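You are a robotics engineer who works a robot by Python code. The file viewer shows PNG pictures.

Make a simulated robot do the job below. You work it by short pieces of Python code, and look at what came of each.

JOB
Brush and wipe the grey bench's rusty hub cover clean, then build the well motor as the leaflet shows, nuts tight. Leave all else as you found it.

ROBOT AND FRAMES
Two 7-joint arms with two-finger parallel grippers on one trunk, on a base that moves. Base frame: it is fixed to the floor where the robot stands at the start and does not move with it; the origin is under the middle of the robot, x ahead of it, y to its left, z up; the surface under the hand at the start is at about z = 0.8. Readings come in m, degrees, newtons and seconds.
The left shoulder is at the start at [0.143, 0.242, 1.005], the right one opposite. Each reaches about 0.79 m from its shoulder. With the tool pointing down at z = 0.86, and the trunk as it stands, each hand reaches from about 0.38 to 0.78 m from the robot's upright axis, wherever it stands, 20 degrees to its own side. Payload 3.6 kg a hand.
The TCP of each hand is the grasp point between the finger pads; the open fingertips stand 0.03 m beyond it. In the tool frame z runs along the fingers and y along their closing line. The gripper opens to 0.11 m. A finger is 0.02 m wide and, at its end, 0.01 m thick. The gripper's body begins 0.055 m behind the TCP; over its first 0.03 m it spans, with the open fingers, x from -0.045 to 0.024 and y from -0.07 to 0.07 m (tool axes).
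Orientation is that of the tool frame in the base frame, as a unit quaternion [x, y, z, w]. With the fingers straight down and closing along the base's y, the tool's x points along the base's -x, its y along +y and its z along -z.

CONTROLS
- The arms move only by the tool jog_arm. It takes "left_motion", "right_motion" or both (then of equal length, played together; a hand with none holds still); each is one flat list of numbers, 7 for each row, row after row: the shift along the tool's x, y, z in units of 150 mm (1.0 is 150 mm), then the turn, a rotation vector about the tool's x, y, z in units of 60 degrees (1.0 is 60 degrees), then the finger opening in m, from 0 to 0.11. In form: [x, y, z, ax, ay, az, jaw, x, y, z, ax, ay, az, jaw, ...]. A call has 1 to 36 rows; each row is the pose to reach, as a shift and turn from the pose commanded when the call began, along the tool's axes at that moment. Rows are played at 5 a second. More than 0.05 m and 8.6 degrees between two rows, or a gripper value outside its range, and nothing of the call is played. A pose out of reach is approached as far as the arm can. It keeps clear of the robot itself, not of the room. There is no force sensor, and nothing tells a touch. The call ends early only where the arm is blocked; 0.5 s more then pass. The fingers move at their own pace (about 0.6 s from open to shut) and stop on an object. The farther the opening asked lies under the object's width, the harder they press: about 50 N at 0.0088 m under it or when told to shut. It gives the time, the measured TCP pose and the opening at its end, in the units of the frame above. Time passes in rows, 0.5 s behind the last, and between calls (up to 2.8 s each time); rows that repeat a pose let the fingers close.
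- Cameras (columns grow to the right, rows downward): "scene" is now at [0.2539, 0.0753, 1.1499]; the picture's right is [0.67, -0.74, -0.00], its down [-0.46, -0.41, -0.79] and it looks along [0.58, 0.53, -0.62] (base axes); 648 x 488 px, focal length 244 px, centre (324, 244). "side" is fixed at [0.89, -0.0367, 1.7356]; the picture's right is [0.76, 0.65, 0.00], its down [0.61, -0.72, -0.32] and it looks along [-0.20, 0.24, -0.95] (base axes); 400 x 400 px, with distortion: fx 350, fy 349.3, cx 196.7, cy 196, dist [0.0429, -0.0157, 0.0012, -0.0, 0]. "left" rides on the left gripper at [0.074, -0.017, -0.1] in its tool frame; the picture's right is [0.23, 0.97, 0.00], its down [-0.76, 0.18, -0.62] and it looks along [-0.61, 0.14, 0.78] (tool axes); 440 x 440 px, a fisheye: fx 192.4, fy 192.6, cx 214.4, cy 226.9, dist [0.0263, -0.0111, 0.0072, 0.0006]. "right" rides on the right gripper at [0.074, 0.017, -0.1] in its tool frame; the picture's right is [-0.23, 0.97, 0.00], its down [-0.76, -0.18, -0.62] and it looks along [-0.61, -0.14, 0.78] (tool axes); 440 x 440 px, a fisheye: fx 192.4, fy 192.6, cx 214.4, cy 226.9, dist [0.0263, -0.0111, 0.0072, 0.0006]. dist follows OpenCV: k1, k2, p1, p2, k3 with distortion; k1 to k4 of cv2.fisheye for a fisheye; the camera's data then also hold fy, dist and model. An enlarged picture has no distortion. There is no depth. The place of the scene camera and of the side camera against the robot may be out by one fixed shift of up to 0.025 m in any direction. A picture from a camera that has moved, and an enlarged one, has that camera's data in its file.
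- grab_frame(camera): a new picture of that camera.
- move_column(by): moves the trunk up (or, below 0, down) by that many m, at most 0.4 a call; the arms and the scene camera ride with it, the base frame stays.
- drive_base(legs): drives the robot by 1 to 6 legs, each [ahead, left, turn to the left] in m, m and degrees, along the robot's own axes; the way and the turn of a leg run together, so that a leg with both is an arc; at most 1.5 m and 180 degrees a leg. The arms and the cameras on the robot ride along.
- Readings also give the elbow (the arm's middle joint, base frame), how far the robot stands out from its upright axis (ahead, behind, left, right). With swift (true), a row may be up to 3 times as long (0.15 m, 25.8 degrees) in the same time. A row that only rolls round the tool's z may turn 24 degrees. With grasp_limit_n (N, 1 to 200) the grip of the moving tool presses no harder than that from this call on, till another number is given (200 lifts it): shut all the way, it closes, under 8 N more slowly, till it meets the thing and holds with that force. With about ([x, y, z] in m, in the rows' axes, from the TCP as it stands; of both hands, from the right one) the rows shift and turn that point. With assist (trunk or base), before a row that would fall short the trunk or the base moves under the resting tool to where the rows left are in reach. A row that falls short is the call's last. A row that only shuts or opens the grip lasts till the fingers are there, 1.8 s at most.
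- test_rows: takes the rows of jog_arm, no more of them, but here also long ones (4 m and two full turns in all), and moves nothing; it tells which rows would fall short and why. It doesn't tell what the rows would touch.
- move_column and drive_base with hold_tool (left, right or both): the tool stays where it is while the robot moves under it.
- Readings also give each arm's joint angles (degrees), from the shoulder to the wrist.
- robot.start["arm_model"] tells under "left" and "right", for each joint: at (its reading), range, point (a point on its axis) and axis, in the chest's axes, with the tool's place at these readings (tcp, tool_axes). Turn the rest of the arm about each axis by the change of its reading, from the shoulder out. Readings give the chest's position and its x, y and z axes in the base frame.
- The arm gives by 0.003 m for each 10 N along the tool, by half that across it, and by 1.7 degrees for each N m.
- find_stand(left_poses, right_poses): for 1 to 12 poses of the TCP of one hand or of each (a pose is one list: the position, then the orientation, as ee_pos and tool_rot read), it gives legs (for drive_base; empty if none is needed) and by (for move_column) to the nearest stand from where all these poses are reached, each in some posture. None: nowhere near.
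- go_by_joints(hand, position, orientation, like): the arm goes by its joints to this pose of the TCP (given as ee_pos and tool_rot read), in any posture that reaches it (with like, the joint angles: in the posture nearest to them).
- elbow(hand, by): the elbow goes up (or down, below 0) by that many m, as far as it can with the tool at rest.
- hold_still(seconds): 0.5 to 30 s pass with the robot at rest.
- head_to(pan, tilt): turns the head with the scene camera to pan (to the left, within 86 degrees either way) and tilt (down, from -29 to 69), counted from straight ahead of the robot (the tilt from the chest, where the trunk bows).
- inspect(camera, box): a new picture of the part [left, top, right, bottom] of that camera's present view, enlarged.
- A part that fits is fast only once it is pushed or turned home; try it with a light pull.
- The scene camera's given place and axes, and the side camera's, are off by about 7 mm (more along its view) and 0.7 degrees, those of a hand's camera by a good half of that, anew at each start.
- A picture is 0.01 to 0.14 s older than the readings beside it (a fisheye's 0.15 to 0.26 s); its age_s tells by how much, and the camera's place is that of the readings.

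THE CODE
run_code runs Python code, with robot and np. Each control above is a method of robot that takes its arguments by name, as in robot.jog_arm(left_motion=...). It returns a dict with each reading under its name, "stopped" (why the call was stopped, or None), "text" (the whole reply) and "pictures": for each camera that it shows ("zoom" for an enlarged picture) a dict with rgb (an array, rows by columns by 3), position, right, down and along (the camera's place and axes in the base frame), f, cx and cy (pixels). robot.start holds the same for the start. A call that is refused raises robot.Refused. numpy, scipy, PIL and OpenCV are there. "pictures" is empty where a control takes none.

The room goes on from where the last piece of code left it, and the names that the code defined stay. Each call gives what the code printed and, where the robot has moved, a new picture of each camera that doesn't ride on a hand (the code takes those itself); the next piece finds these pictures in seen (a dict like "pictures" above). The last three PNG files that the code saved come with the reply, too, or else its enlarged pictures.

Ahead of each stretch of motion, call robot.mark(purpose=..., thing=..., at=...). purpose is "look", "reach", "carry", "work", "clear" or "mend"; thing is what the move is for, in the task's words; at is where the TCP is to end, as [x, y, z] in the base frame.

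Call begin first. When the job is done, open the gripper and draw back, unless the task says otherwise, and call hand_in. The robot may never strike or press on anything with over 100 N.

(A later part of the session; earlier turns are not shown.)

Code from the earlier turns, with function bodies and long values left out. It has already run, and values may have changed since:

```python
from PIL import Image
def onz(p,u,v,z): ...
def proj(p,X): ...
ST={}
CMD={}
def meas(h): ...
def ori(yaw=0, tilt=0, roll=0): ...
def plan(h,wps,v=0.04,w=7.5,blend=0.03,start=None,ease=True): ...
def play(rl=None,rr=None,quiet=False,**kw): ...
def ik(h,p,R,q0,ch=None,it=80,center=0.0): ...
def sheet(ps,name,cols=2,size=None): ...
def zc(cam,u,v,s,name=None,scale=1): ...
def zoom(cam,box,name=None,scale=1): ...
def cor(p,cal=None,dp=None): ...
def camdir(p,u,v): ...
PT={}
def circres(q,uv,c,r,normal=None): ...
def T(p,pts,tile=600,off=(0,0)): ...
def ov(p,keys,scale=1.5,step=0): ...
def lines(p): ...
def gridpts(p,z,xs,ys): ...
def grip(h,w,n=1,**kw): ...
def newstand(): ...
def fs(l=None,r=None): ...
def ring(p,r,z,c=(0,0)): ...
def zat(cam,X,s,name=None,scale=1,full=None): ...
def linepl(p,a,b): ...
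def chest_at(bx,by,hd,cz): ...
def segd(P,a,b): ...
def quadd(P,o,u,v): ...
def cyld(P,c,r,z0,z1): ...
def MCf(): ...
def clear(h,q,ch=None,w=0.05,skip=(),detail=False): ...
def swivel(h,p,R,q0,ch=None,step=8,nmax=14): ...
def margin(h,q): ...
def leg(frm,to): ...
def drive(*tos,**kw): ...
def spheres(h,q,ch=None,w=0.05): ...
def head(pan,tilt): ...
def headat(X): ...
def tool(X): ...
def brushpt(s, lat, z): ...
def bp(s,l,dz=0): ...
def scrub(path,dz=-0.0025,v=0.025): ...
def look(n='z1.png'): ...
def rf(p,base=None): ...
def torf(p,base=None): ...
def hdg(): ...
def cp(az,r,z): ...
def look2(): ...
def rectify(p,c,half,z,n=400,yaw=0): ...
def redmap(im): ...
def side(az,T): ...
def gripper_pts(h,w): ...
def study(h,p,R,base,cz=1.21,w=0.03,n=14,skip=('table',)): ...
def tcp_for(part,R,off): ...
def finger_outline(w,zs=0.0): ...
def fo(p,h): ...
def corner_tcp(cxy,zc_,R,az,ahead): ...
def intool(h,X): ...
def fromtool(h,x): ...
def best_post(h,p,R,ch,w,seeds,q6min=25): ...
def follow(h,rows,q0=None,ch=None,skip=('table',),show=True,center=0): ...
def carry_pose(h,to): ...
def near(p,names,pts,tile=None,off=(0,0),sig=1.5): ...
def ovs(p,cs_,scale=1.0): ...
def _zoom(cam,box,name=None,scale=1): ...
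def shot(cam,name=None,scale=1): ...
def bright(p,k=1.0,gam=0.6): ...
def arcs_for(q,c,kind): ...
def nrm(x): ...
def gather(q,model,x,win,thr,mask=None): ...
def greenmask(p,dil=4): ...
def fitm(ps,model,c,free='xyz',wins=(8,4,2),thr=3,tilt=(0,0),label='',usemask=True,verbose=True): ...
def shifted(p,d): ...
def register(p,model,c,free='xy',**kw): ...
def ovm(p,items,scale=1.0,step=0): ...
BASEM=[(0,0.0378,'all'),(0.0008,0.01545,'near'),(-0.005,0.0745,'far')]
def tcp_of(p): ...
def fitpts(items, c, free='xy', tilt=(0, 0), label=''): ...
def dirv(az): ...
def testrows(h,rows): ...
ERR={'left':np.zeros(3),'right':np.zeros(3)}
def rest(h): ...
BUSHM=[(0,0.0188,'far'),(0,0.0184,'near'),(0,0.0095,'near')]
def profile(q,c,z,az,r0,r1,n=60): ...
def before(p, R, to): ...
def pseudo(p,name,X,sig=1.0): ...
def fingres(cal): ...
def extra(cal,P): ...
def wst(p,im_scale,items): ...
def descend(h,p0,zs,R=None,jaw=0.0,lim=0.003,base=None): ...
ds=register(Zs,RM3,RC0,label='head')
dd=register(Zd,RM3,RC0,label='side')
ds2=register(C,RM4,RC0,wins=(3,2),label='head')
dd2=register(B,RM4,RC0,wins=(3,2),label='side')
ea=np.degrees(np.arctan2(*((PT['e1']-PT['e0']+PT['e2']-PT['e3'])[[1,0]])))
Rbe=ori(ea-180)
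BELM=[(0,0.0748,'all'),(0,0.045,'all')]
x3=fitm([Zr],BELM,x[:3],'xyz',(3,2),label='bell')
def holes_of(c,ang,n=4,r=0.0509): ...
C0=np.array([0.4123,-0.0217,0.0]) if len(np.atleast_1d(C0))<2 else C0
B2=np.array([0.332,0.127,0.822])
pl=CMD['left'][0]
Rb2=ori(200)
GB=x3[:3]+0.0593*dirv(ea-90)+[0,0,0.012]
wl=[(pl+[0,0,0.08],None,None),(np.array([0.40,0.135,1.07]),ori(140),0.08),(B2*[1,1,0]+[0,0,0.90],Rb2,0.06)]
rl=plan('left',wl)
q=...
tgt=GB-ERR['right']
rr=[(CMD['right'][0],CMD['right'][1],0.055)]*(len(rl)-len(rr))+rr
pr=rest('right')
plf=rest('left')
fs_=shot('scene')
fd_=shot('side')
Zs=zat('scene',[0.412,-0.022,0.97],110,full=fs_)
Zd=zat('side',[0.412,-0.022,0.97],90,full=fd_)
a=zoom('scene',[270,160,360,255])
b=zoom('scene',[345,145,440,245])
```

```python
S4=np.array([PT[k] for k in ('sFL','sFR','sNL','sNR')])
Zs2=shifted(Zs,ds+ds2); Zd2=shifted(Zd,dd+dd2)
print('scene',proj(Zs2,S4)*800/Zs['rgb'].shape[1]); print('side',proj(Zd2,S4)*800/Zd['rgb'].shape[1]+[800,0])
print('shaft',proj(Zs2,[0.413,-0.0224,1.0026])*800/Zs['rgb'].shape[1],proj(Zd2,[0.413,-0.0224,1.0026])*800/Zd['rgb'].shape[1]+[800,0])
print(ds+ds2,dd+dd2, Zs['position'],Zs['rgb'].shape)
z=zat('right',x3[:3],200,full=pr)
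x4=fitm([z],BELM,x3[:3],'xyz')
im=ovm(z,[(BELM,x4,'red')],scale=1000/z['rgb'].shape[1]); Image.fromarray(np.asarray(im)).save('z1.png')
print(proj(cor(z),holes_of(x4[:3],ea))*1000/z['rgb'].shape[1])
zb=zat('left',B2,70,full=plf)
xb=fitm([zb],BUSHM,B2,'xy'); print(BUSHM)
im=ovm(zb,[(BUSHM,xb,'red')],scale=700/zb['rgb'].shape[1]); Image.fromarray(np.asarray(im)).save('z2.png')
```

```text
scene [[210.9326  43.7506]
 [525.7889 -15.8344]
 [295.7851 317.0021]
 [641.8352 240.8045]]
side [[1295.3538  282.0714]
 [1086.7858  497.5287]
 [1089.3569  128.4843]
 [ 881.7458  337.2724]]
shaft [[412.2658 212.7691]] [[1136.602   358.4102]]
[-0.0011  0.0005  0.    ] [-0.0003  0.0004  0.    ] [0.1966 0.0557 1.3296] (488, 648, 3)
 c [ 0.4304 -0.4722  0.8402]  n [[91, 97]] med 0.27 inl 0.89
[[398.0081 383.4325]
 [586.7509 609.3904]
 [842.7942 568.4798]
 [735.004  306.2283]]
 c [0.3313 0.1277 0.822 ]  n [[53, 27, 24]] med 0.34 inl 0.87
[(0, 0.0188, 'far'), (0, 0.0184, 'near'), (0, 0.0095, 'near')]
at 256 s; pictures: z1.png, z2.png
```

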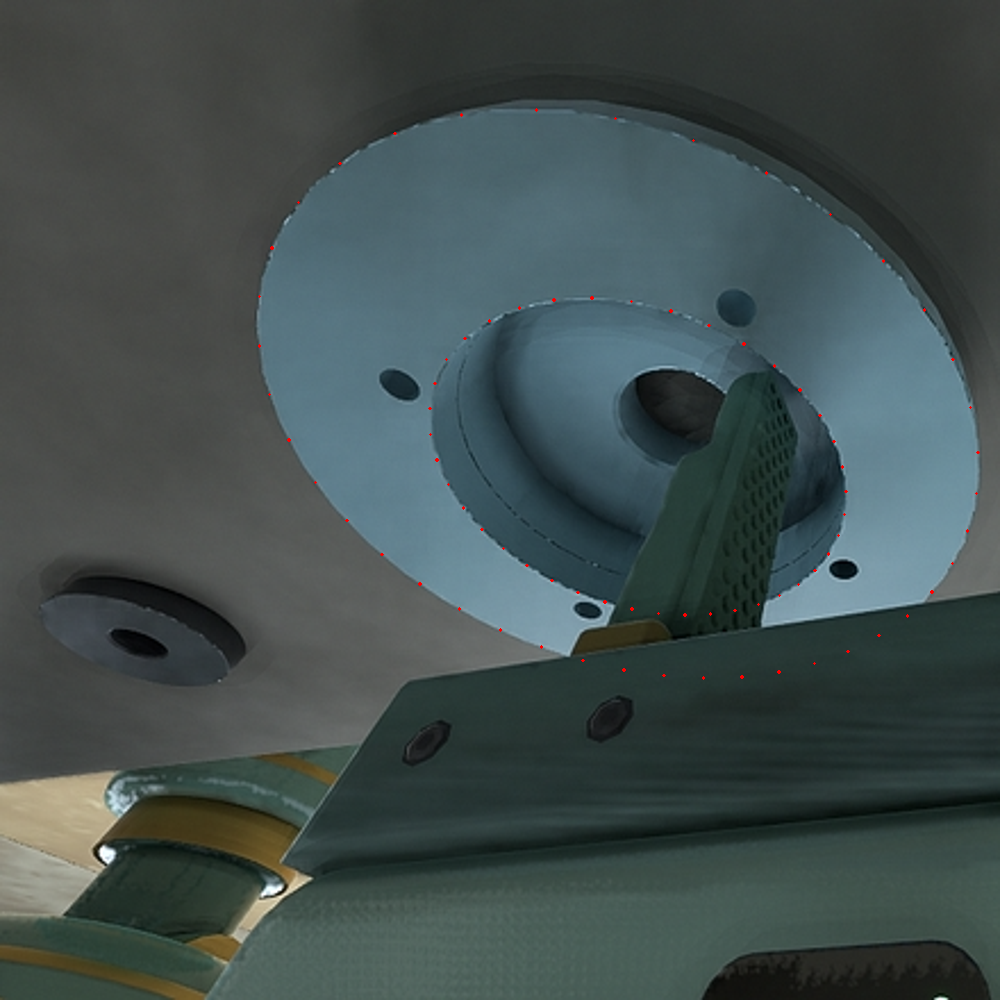

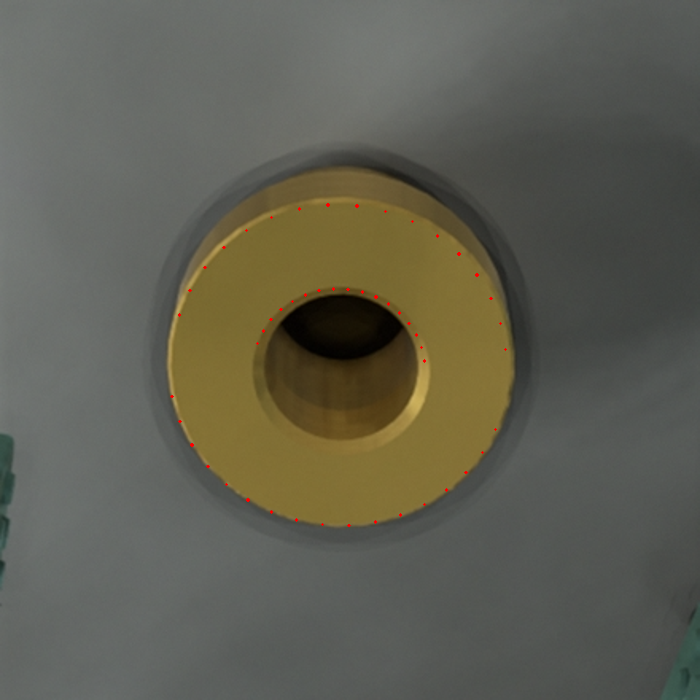

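```python
GB=x4[:3]+0.0593*dirv(ea-90)+[0,0,0.0115]
tgt=GB-ERR['right']; print(GB,tgt-CMD['right'][0])
r=play(rr=[(tgt,Rbe,0.048),(tgt,Rbe,0.042),(tgt,Rbe,0.038),(tgt,Rbe,0.0),(tgt,Rbe,0.0)])
```

```text
[ 0.4358 -0.5313  0.8517] [-0.0031  0.0004  0.001 ]
right t=257.1 pos [ 0.4364 -0.5301  0.8532] err mm [0.6 0.5 1. ] rot err [ 0.12 -0.11 -0.03] w 0.0276 q [67.6, 70.1, -81.6, 66.6, -114.3, 80.7, -37.4]
at 257 s; pictures: scene, side
```

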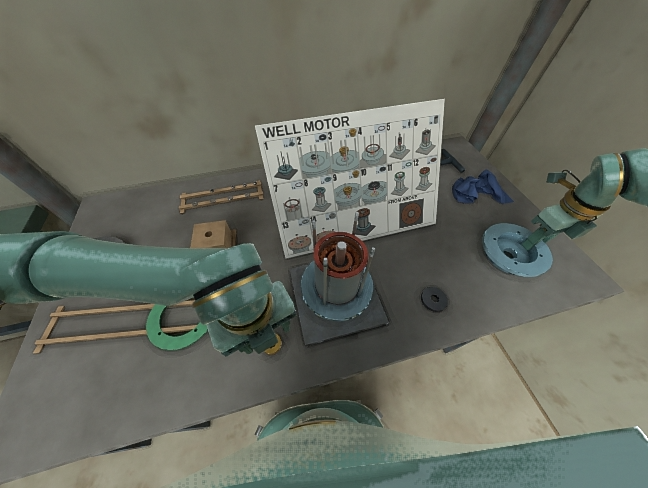

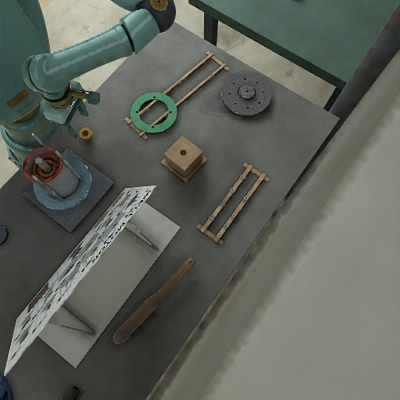

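```python
pr=rest('right'); print(ST['right_gripper_width'])
z=zat('right',x4[:3],200,full=pr)
x5=fitm([z],BELM,x4[:3],'xyzab')
im=ovm(z,[(BELM,x5,'red')],scale=1000/z['rgb'].shape[1]); Image.fromarray(np.asarray(im)).save('z1.png')
print(proj(cor(z),holes_of(x5[:3],ea))*1000/z['rgb'].shape[1]); print(intool('right',x5[:3]))
```

```text
right at rest [ 0.4367 -0.5303  0.853 ] err mm [0.9 0.3 0.8] rot [ 0.06 -0.17  0.  ]
0.0276
 c [ 0.4301 -0.4721  0.8418] tilt deg [-0.53 -0.12] n [[78, 77]] med 0.26 inl 0.89
[[381.4885 397.6569]
 [571.9815 630.2553]
 [832.2488 588.1717]
 [724.454  318.2151]]
[-0.0013 -0.0585  0.0112]
at 257 s; pictures: z1.png
```

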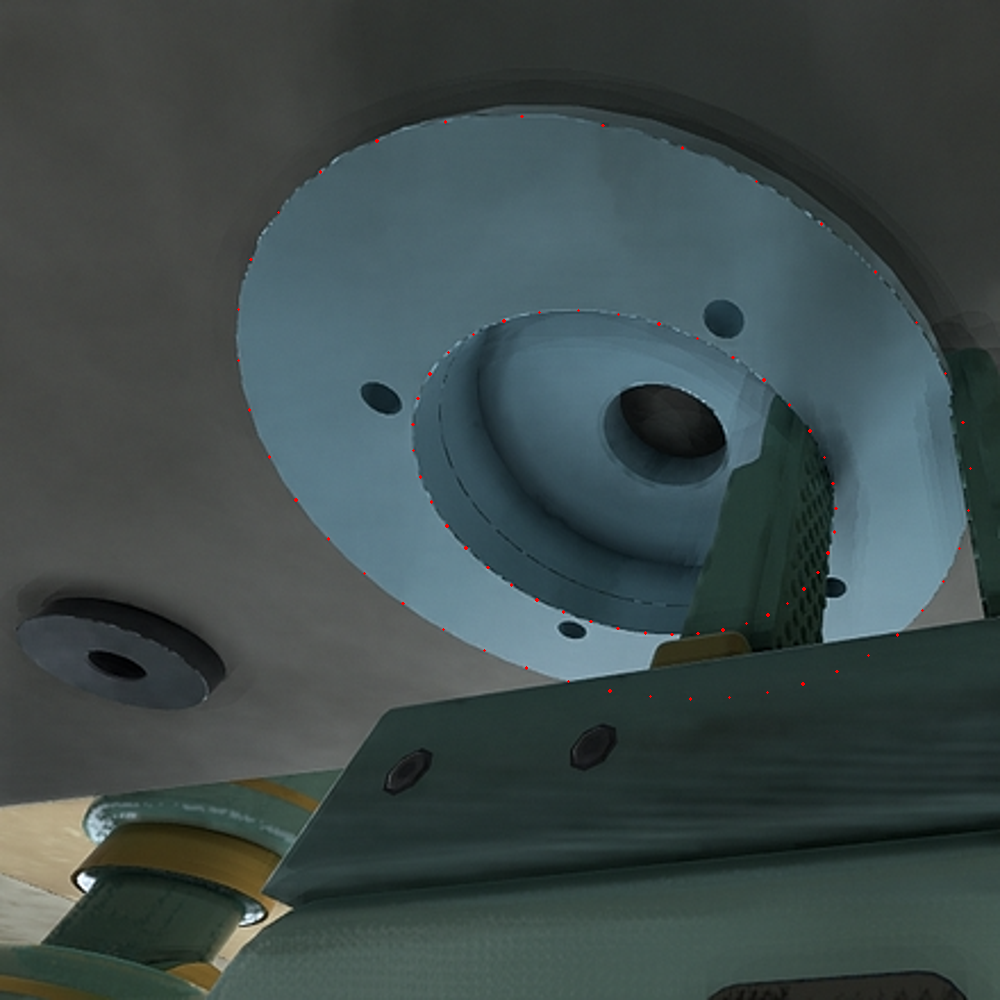

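```python
offB=intool('right',x5[:3])
Rbm=ori(2.95-180)
HB=tcp_for([0.4125,-0.0222,1.079],Rbm,offB); print(HB)
p=CMD['right'][0]
rr=plan('right',[(p+[0,0,0.07],None,0.0),(HB+[0.002,-0.17,0.005],Rbm,0.0),(HB,Rbm,0.0)],v=0.035,blend=0.05)
follow('right',rr,skip=('table','bell'))
if testrows('right',rr):
    robot.mark(purpose='carry',thing='end bell',at=[float(v) for v in HB+[0,0,-0.068]])
    r=play(rr=rr)
```

```text
[ 0.4168 -0.0806  1.0902]
end q [  94.   36.  -73.  120. -133.  132.   28.] min margin 22 max err 0.0000 {'studs': (0.039, 0.202)}
right every row is in reach
right t=261.1 pos [ 0.416  -0.0814  1.0921] err mm [-0.8 -0.8  1.9] rot err [-0.23 -0.01  0.14] w 0.0002 q [93.7, 35.6, -72.9, 120.4, -133.1, 132.2, 28.4]
at 261 s; pictures: scene, side
```

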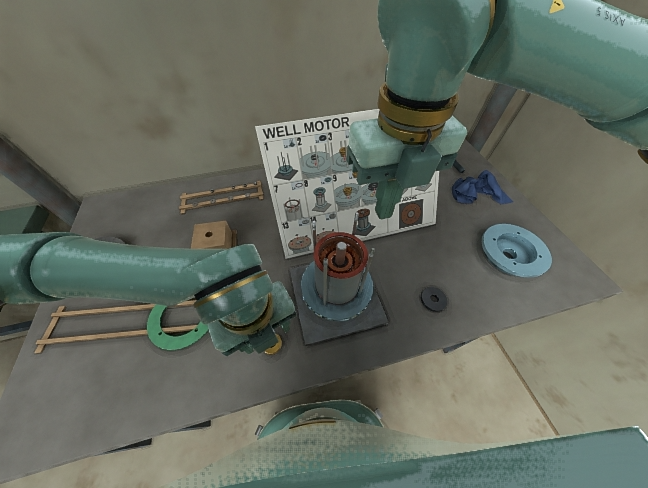

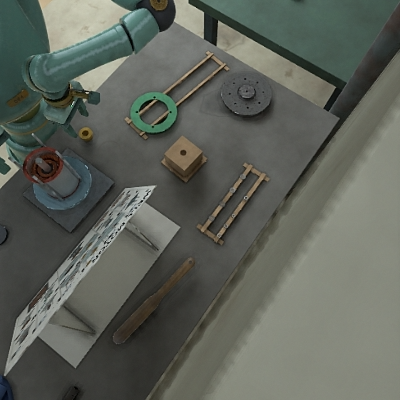

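```python
print(r['text'])
pr=rest('right')
fs_=shot('scene')
a=zat('scene',x4[:3],100,full=fs_); b=zat('scene',meas('right')[0],90,full=fs_)
xx=fitm([shifted(a,ds+ds2)],BELM,x4[:3],'xy')
sheet([a,b],'s1.png',cols=2,size=950)
c=zoom('right',[130,150,300,320])
sheet([pr,c],'s2.png',cols=2,size=900)
```

```text
clock: 261.1
left_ee_pos: [0.331, 0.1255, 0.9016]
left_tool_rot: [0.985, 0.172, -0.001, 0.0]
left_gripper_width: 0.0595
left_joint angles: [72.5, 27.0, -94.4, 130.4, -153.7, 113.2, 91.4]
left_elbow: [0.3998, 0.4074, 1.0905]
right_ee_pos: [0.416, -0.0814, 1.0921]
right_tool_rot: [1.0, 0.027, 0.0, 0.002]
right_gripper_width: 0.0002
right_joint angles: [93.7, 35.6, -72.9, 120.4, -133.1, 132.2, 28.4]
right_elbow: [0.3383, -0.3497, 1.2068]
right joints allow a turn about the tool's z of: [160.0, -210.0]
trunk travel left (down, up): [-0.328, 0.435]
robot x, y, heading: [0.0396, 0.0841, -5.1]
stands out: [0.489, 0.319, 0.416, 0.469]
chest position: [0.0853, 0.0757, 1.2169]
chest axes: [[0.9886, -0.0871, -0.1226], [0.0877, 0.9961, 0.0], [0.1221, -0.0108, 0.9925]]
head pan, tilt: [-6.3, 55.7]
right at rest [ 0.4142 -0.081   1.0906] err mm [-2.6 -0.4  0.4] rot [-0.21  0.07  0.07]
 c [ 0.4287 -0.4713  0.8402]  n [[120, 119]] med 0.49 inl 0.79
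at 261 s; pictures: s1.png, s2.png
```

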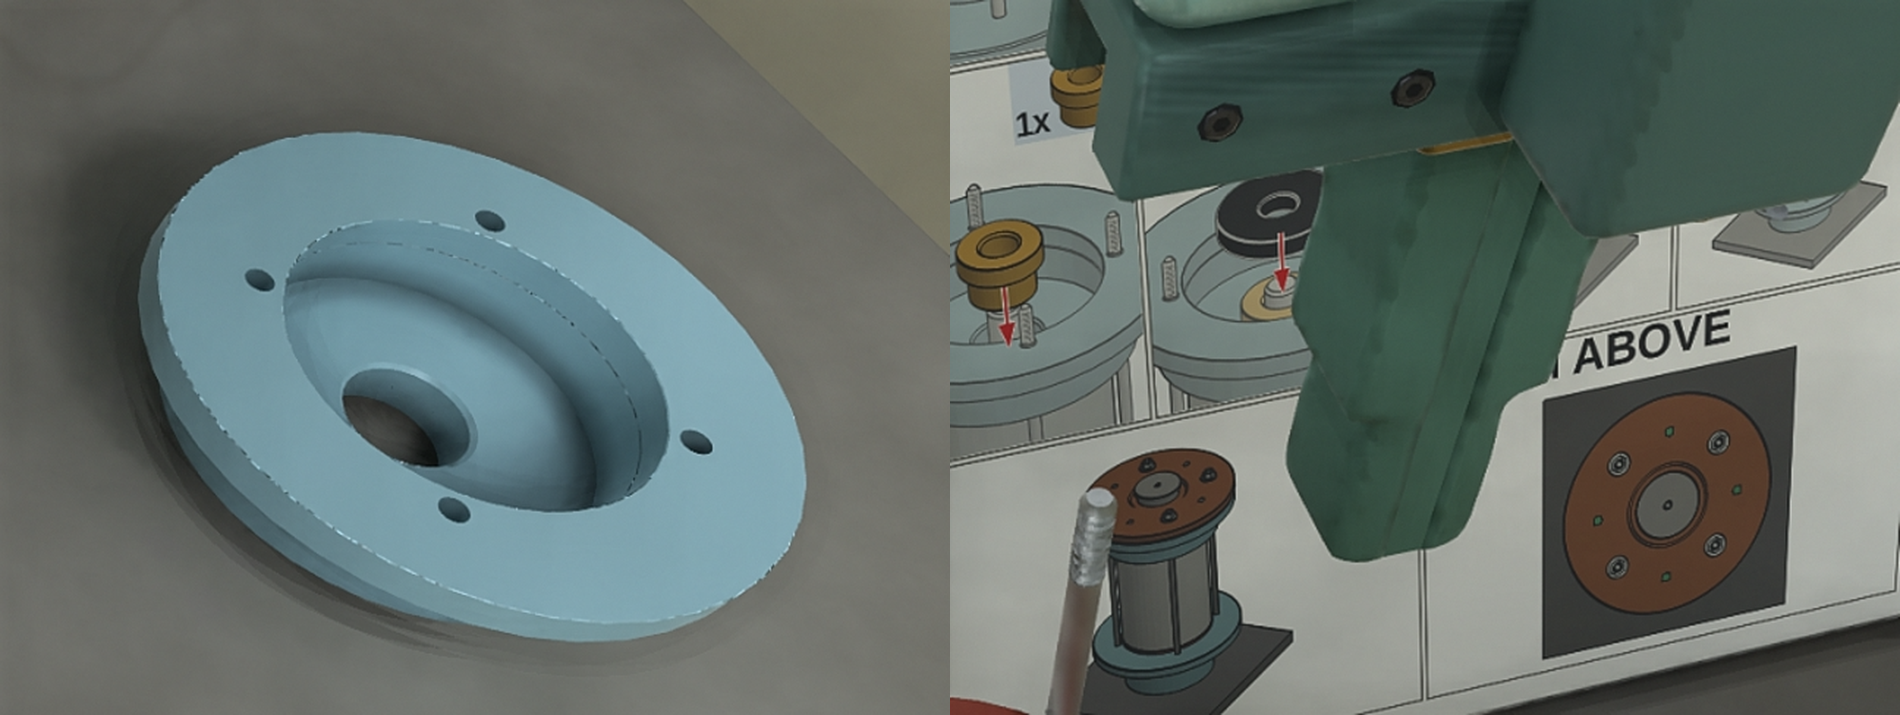

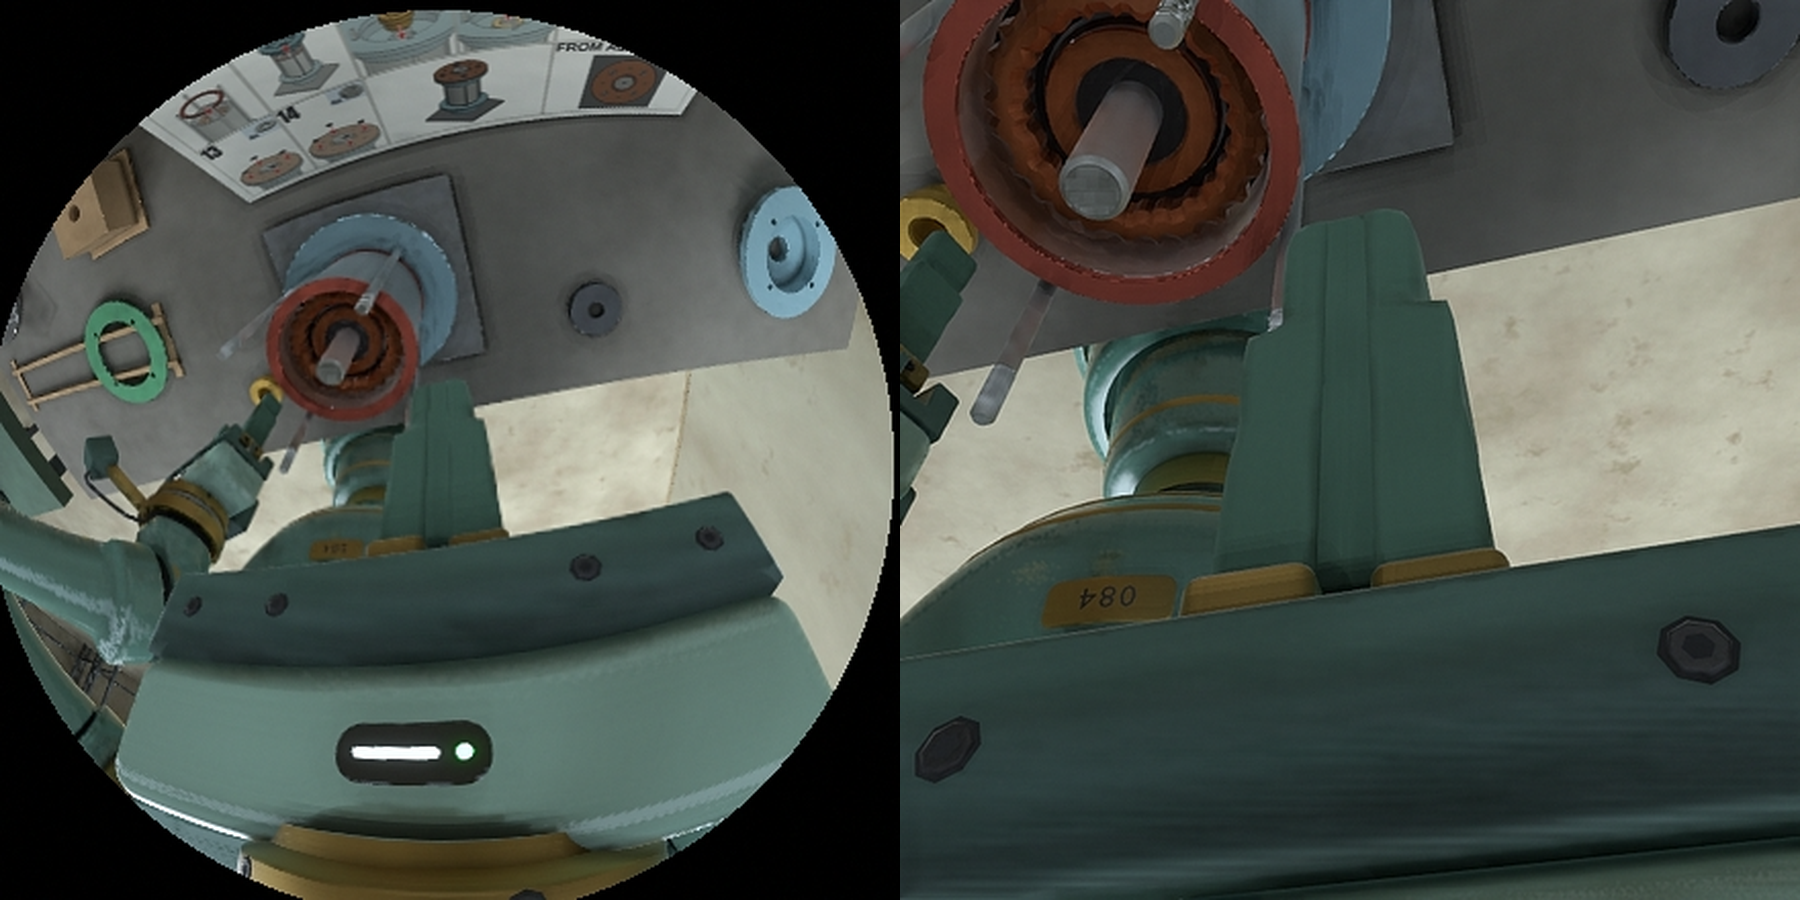

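```python
qa=shifted(a,ds+ds2)
hp=np.array([onz(qa,u,v,0.8405) for u,v in T(a,[(260,280),(490,220),(697,442),(454,510)],950)])
cc=hp.mean(0); an=np.degrees(np.arctan2(hp[:,1]-cc[1],hp[:,0]-cc[0])); print(cc,(an-45)%90, np.linalg.norm(hp-cc,axis=1))
GC=np.array([0.4298,-0.4718,0.8512])
p=CMD['right'][0]
rr=plan('right',[(p+[0.003,-0.14,0.0],None,0.02),(GC+[0,0.02,0.09],Rbe,0.05),(GC+[0,0,0.05],Rbe,0.05),(GC,Rbe,0.05)],v=0.04,blend=0.04)
print(len(rr)); follow('right',rr,skip=('table','bell'))
HB=np.array([0.4125,-0.0222,1.09])
r2=rr+plan('right',[(GC+[0,0,0.07],None,0.07),(HB+[0.002,-0.17,0.005],Rbm,0.07),(HB,Rbm,0.07),(HB-[0,0,0.07],Rbm,0.07)],v=0.1,start=(GC,Rbe))
follow('right',r2,skip=('table','bell')); print(testrows('right',r2[:36]),len(r2))
```

```text
[ 0.4288 -0.4714  0.8405] [4.3873 4.48   4.3233 4.3429] [0.0507 0.0509 0.0508 0.0508]
14
end q [  66.   72.  -82.   81. -119.   80.  -23.] min margin 22 max err 0.0000 {'studs': (0.05, 0.205)}
end q [  85.   26.  -78.  118. -141.  126.   38.] min margin 21 max err 0.0000 {'studs': (0.023, 0.131), 'stator': (0.012, 0.181)}
right every row is in reach
True 22
at 261 s; pictures: scene, side
```

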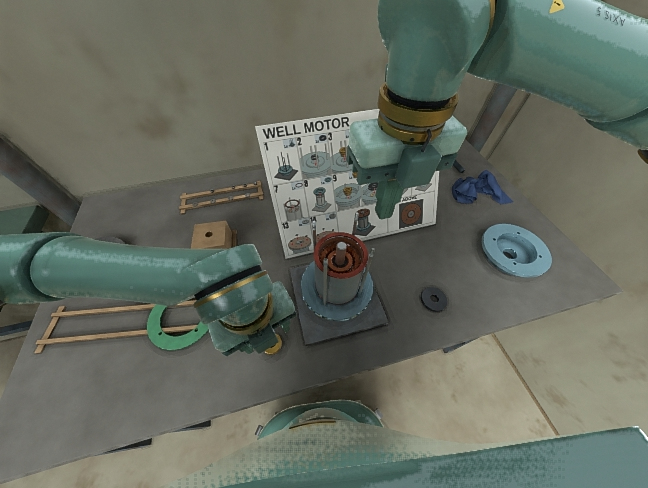

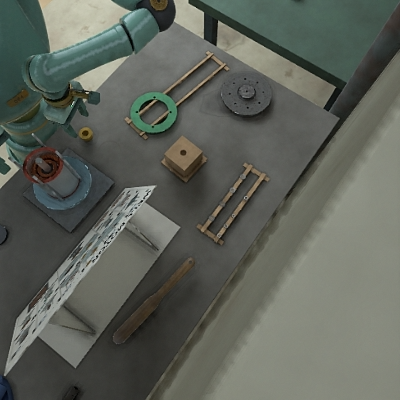

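```python
ea=4.6; Rbe=ori(ea-180)
GC=np.array([0.4296,-0.4716,0.8518])
p=CMD['right'][0]
rr=plan('right',[(p+[0.003,-0.14,0.0],None,0.02),(GC+[0,0.02,0.10],Rbe,0.05),(GC+[0,0,0.06],Rbe,0.05),(GC+[0,0,0.025],Rbe,0.05)],v=0.04,blend=0.04)
rr+=[(GC+[0,0,z],Rbe,0.05) for z in (0.013,0.005,0.0)]
robot.mark(purpose='mend',thing='end bell',at=[float(v) for v in GC])
r=play(rr=rr,grasp_limit_n=200)
```

```text
right t=264.9 pos [ 0.4278 -0.4719  0.8525] err mm [-1.8 -0.3  0.7] rot err [ 0.35 -0.1  -0.01] w 0.0497 q [65.3, 72.8, -81.0, 81.9, -118.8, 79.7, -22.7]
at 265 s; pictures: scene, side
```

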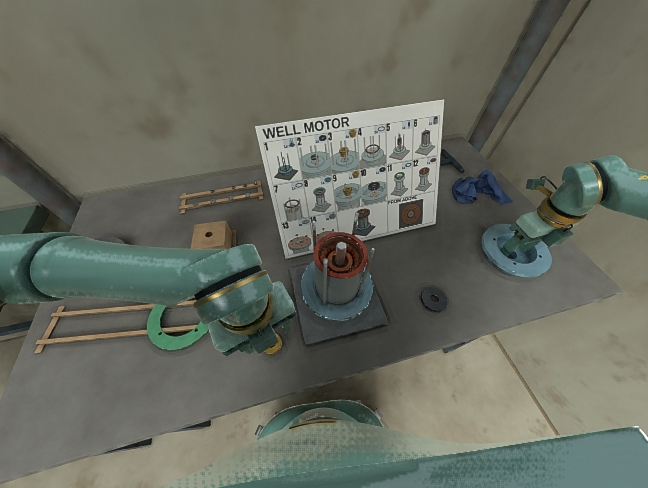

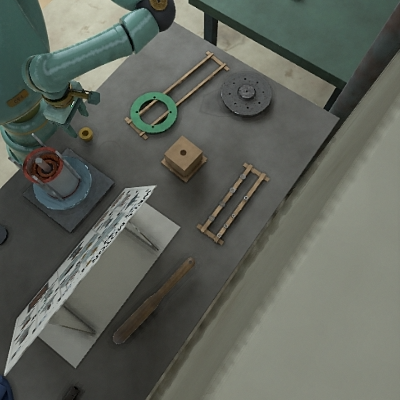

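```python
pr=rest('right')
z=zat('right',[0.4296,-0.4716,0.84],210,full=pr)
x6=fitm([z],BELM,[0.4296,-0.4716,0.8402],'xyz')
im=ovm(z,[(BELM,x6,'red')],scale=1000/z['rgb'].shape[1]); Image.fromarray(np.asarray(im)).save('z1.png')
print(proj(cor(z),holes_of(x6[:3],ea))*1000/z['rgb'].shape[1]); print(intool('right',x6[:3]))
```

```text
right at rest [ 0.4273 -0.4716  0.8529] err mm [-2.3  0.   1.1] rot [ 0.26 -0.05 -0.22]
 c [ 0.4276 -0.4713  0.841 ]  n [[78, 86]] med 0.28 inl 0.84
[[230.309  411.9628]
 [374.0921 709.707 ]
 [700.3879 656.346 ]
 [678.3432 305.7925]]
[ 0.0003 -0.0002  0.0119]
at 265 s; pictures: z1.png
```

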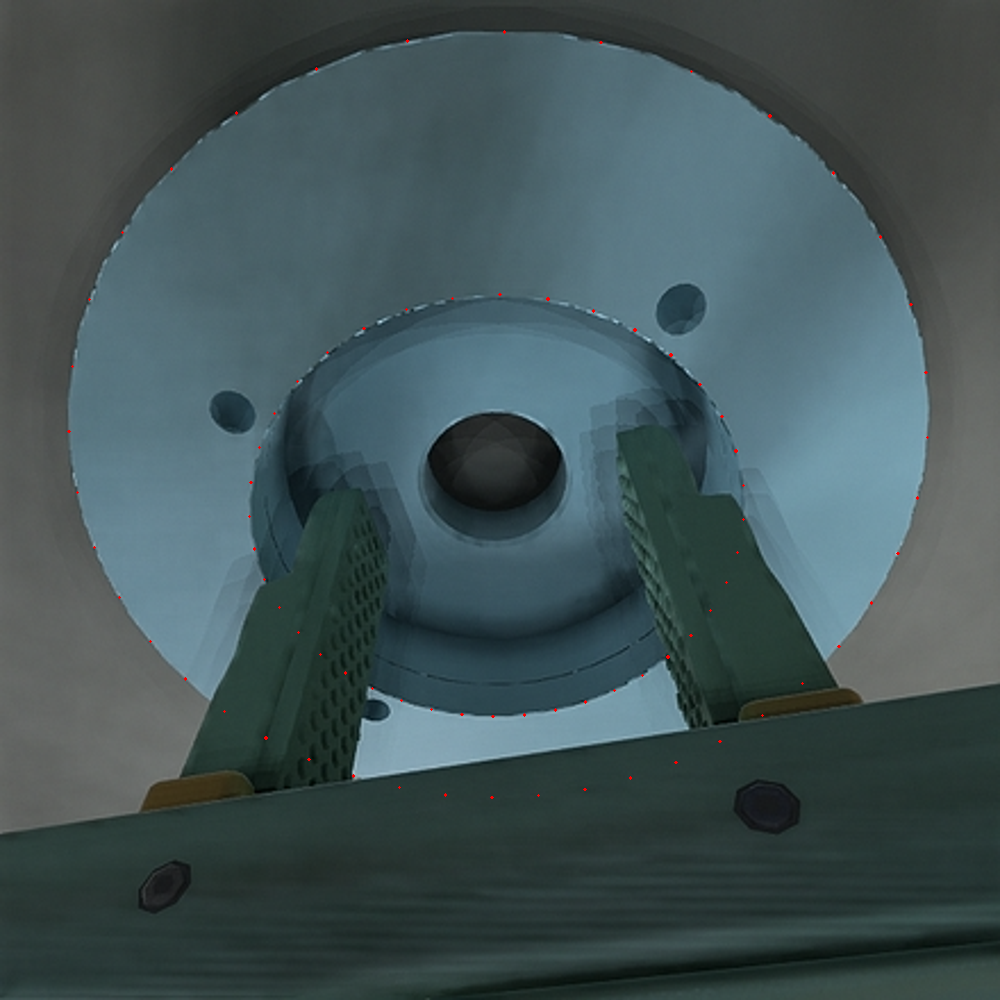

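```python
p=CMD['right'][0]+[0,0,-0.0015]
r=play(rr=[(p,Rbe,0.06),(p,Rbe,0.066),(p,Rbe,0.095)])
print('w',ST['right_gripper_width'])
if ST['right_gripper_width']<0.076:
    robot.mark(purpose='carry',thing='end bell',at=[0.4125,-0.0222,1.022])
    r=play(rr=[(p+[0,0,z],Rbe,0.095) for z in (0.003,0.009,0.016,0.02)])
```

```text
right t=270.4 pos [ 0.4287 -0.4721  0.8498] err mm [-0.9 -0.5 -0.5] rot err [ 0.35 -0.1  -0.13] w 0.0688 q [65.1, 72.6, -81.0, 81.5, -118.6, 79.6, -22.8]
w 0.0688
right t=271.7 pos [ 0.4305 -0.4729  0.8635] err mm [ 0.9 -1.3 -6.8] rot err [ 0.46  0.02 -0.24] w 0.0688 q [66.6, 73.6, -80.6, 83.0, -119.4, 81.9, -23.2]
at 272 s; pictures: scene, side
```

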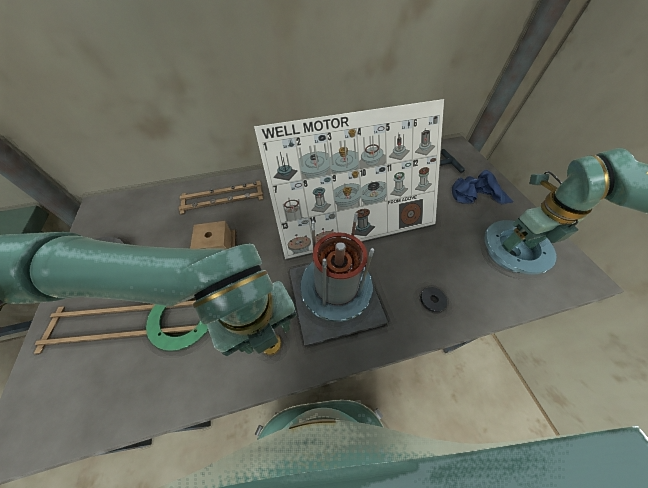

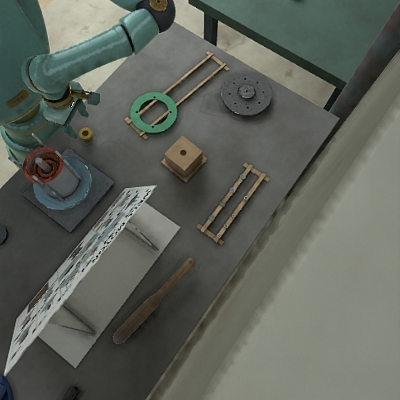

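```python
pr=rest('right'); print(ST['right_gripper_width'])
c0=fromtool('right',[0,0,0.0105])
z=zat('right',c0,210,full=pr)
x7=fitm([z],BELM,c0,'xyzab')
im=ovm(z,[(BELM,x7,'red')],scale=1000/z['rgb'].shape[1]); Image.fromarray(np.asarray(im)).save('z1.png')
print(proj(cor(z),holes_of(x7[:3],ea))*1000/z['rgb'].shape[1]); print(intool('right',x7[:3]))
a=zat('scene',c0,100,name='z2.png')
```

```text
right at rest [ 0.4304 -0.4728  0.8631] err mm [ 0.8 -1.2 -7.2] rot [ 0.37  0.01 -0.18]
0.0688
 c [ 0.4302 -0.4726  0.8539] tilt deg [-0.42 -0.09] n [[67, 87]] med 0.30 inl 0.92
[[217.7968 391.3098]
 [365.8231 693.7931]
 [700.6189 640.4568]
 [679.7243 283.4452]]
[-0.0002 -0.0002  0.0092]
at 273 s; pictures: z1.png, z2.png
```

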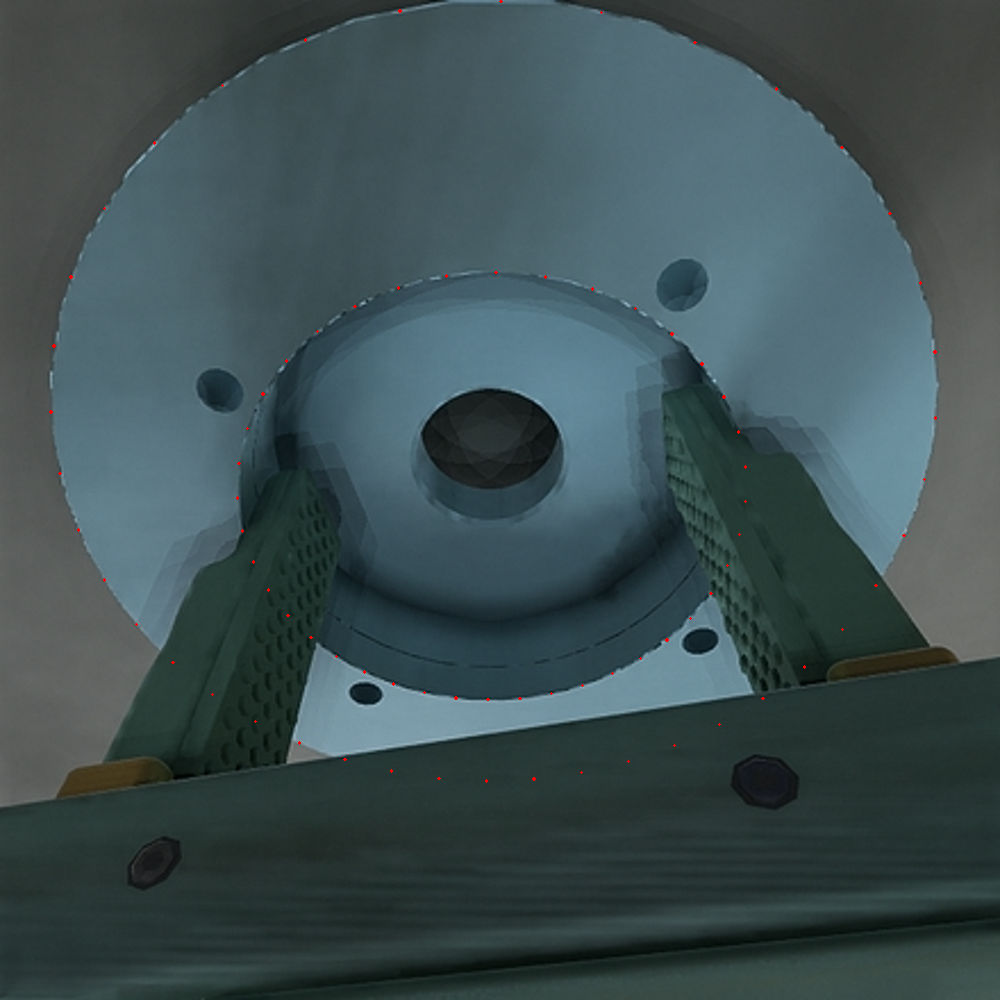

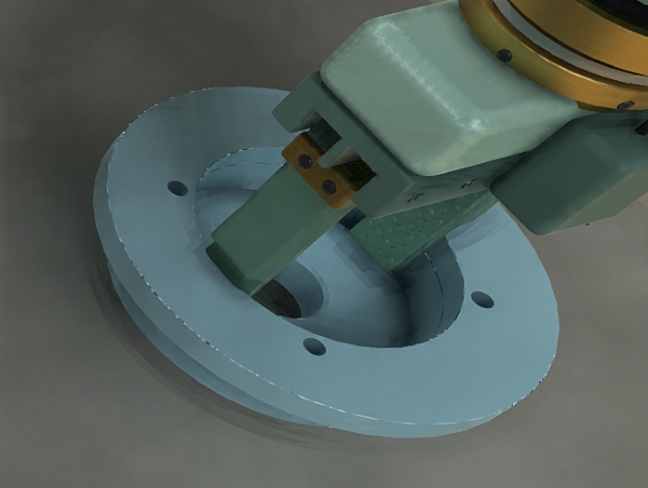

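```python
offB=intool('right',x7[:3])
Rbm=ori(3.1-180)
HB=np.array([0.4125,-0.0222,1.078+0.0092+0.007])
p=CMD['right'][0]
rr=plan('right',[(p+[0,0,0.06],None,0.095),(HB+[0.002,-0.17,0.008],Rbm,0.095),(HB,Rbm,0.095)],v=0.03,blend=0.06)
follow('right',rr,skip=('table','bell'))
if testrows('right',rr):
    r=play(rr=rr)
```

```text
end q [  94.   24.  -73.  117. -136.  134.   34.] min margin 21 max err 0.0000 {'studs': (0.041, 0.195)}
right every row is in reach
right t=279.8 pos [ 0.4133 -0.0233  1.0903] err mm [ 0.8 -1.1 -3.9] rot err [ 0.22  0.24 -0.01] w 0.0688 q [94.7, 25.2, -74.2, 116.8, -132.7, 130.9, 36.3]
at 280 s; pictures: scene, side
```

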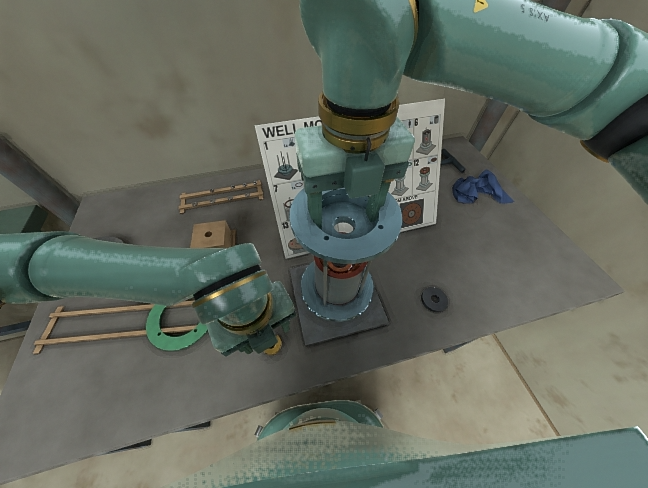

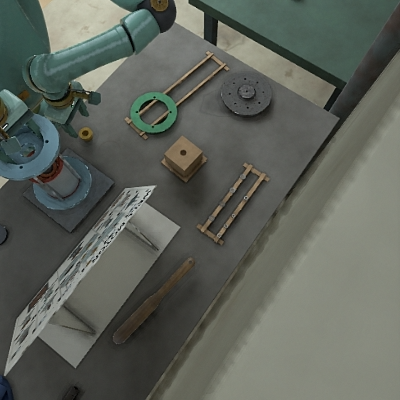

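```python
pr=rest('right'); print(ST['right_gripper_width'])
c0=fromtool('right',offB); print(c0)
fs_=shot('scene'); fd_=shot('side')
Zs1=zat('scene',[0.412,-0.022,1.0],190,full=fs_); Zd1=zc('side',60,160,130)
Zh=zat('right',c0,210,full=pr)
xh=fitm([Zh],BELM,c0,'xyzab',label='hand')
qs=shifted(Zs1,ds+ds2); qd=shifted(Zd1,dd+dd2)
xs=fitm([qs],BELM,xh[:3],'xy',label='scene'); xd=fitm([qd],BELM,xh[:3],'xy',label='side'); xb=fitm([qs,qd],BELM,xh[:3],'xyz',label='both')
print(BASEM)
i1=ovm(qs,[(BELM,xb,'red'),(BASEM,C0,'yellow')],scale=1200/Zs1['rgb'].shape[1]); Image.fromarray(np.asarray(i1)).save('z1.png')
i2=ovm(qd,[(BELM,xb,'red'),(BASEM,C0,'yellow')],scale=1100/Zd1['rgb'].shape[1]); Image.fromarray(np.asarray(i2)).save('z2.png')
i3=ovm(Zh,[(BELM,xh,'red')],scale=1000/Zh['rgb'].shape[1]); Image.fromarray(np.asarray(i3)).save('z3.png')
```

```text
right at rest [ 0.4124 -0.0221  1.0895] err mm [-0.1  0.1 -4.7] rot [ 0.37  0.12 -0.1 ]
0.0688
[ 0.4122 -0.0219  1.0803]
hand c [ 0.4123 -0.022   1.0803] tilt deg [-0.25 -0.16] n [[60, 87]] med 0.33 inl 0.93
scene c [ 0.413  -0.0226  1.0803]  n [[80, 51]] med 0.36 inl 0.87
side c [ 0.4129 -0.0228  1.0803]  n [[48, 43]] med 0.27 inl 0.89
both c [ 0.413  -0.0226  1.0804]  n [[80, 51], [47, 43]] med 0.33 inl 0.89
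[(0, 0.0378, 'all'), (0.0008, 0.01545, 'near'), (-0.005, 0.0745, 'far')]
at 282 s; pictures: z1.png, z2.png, z3.png
```

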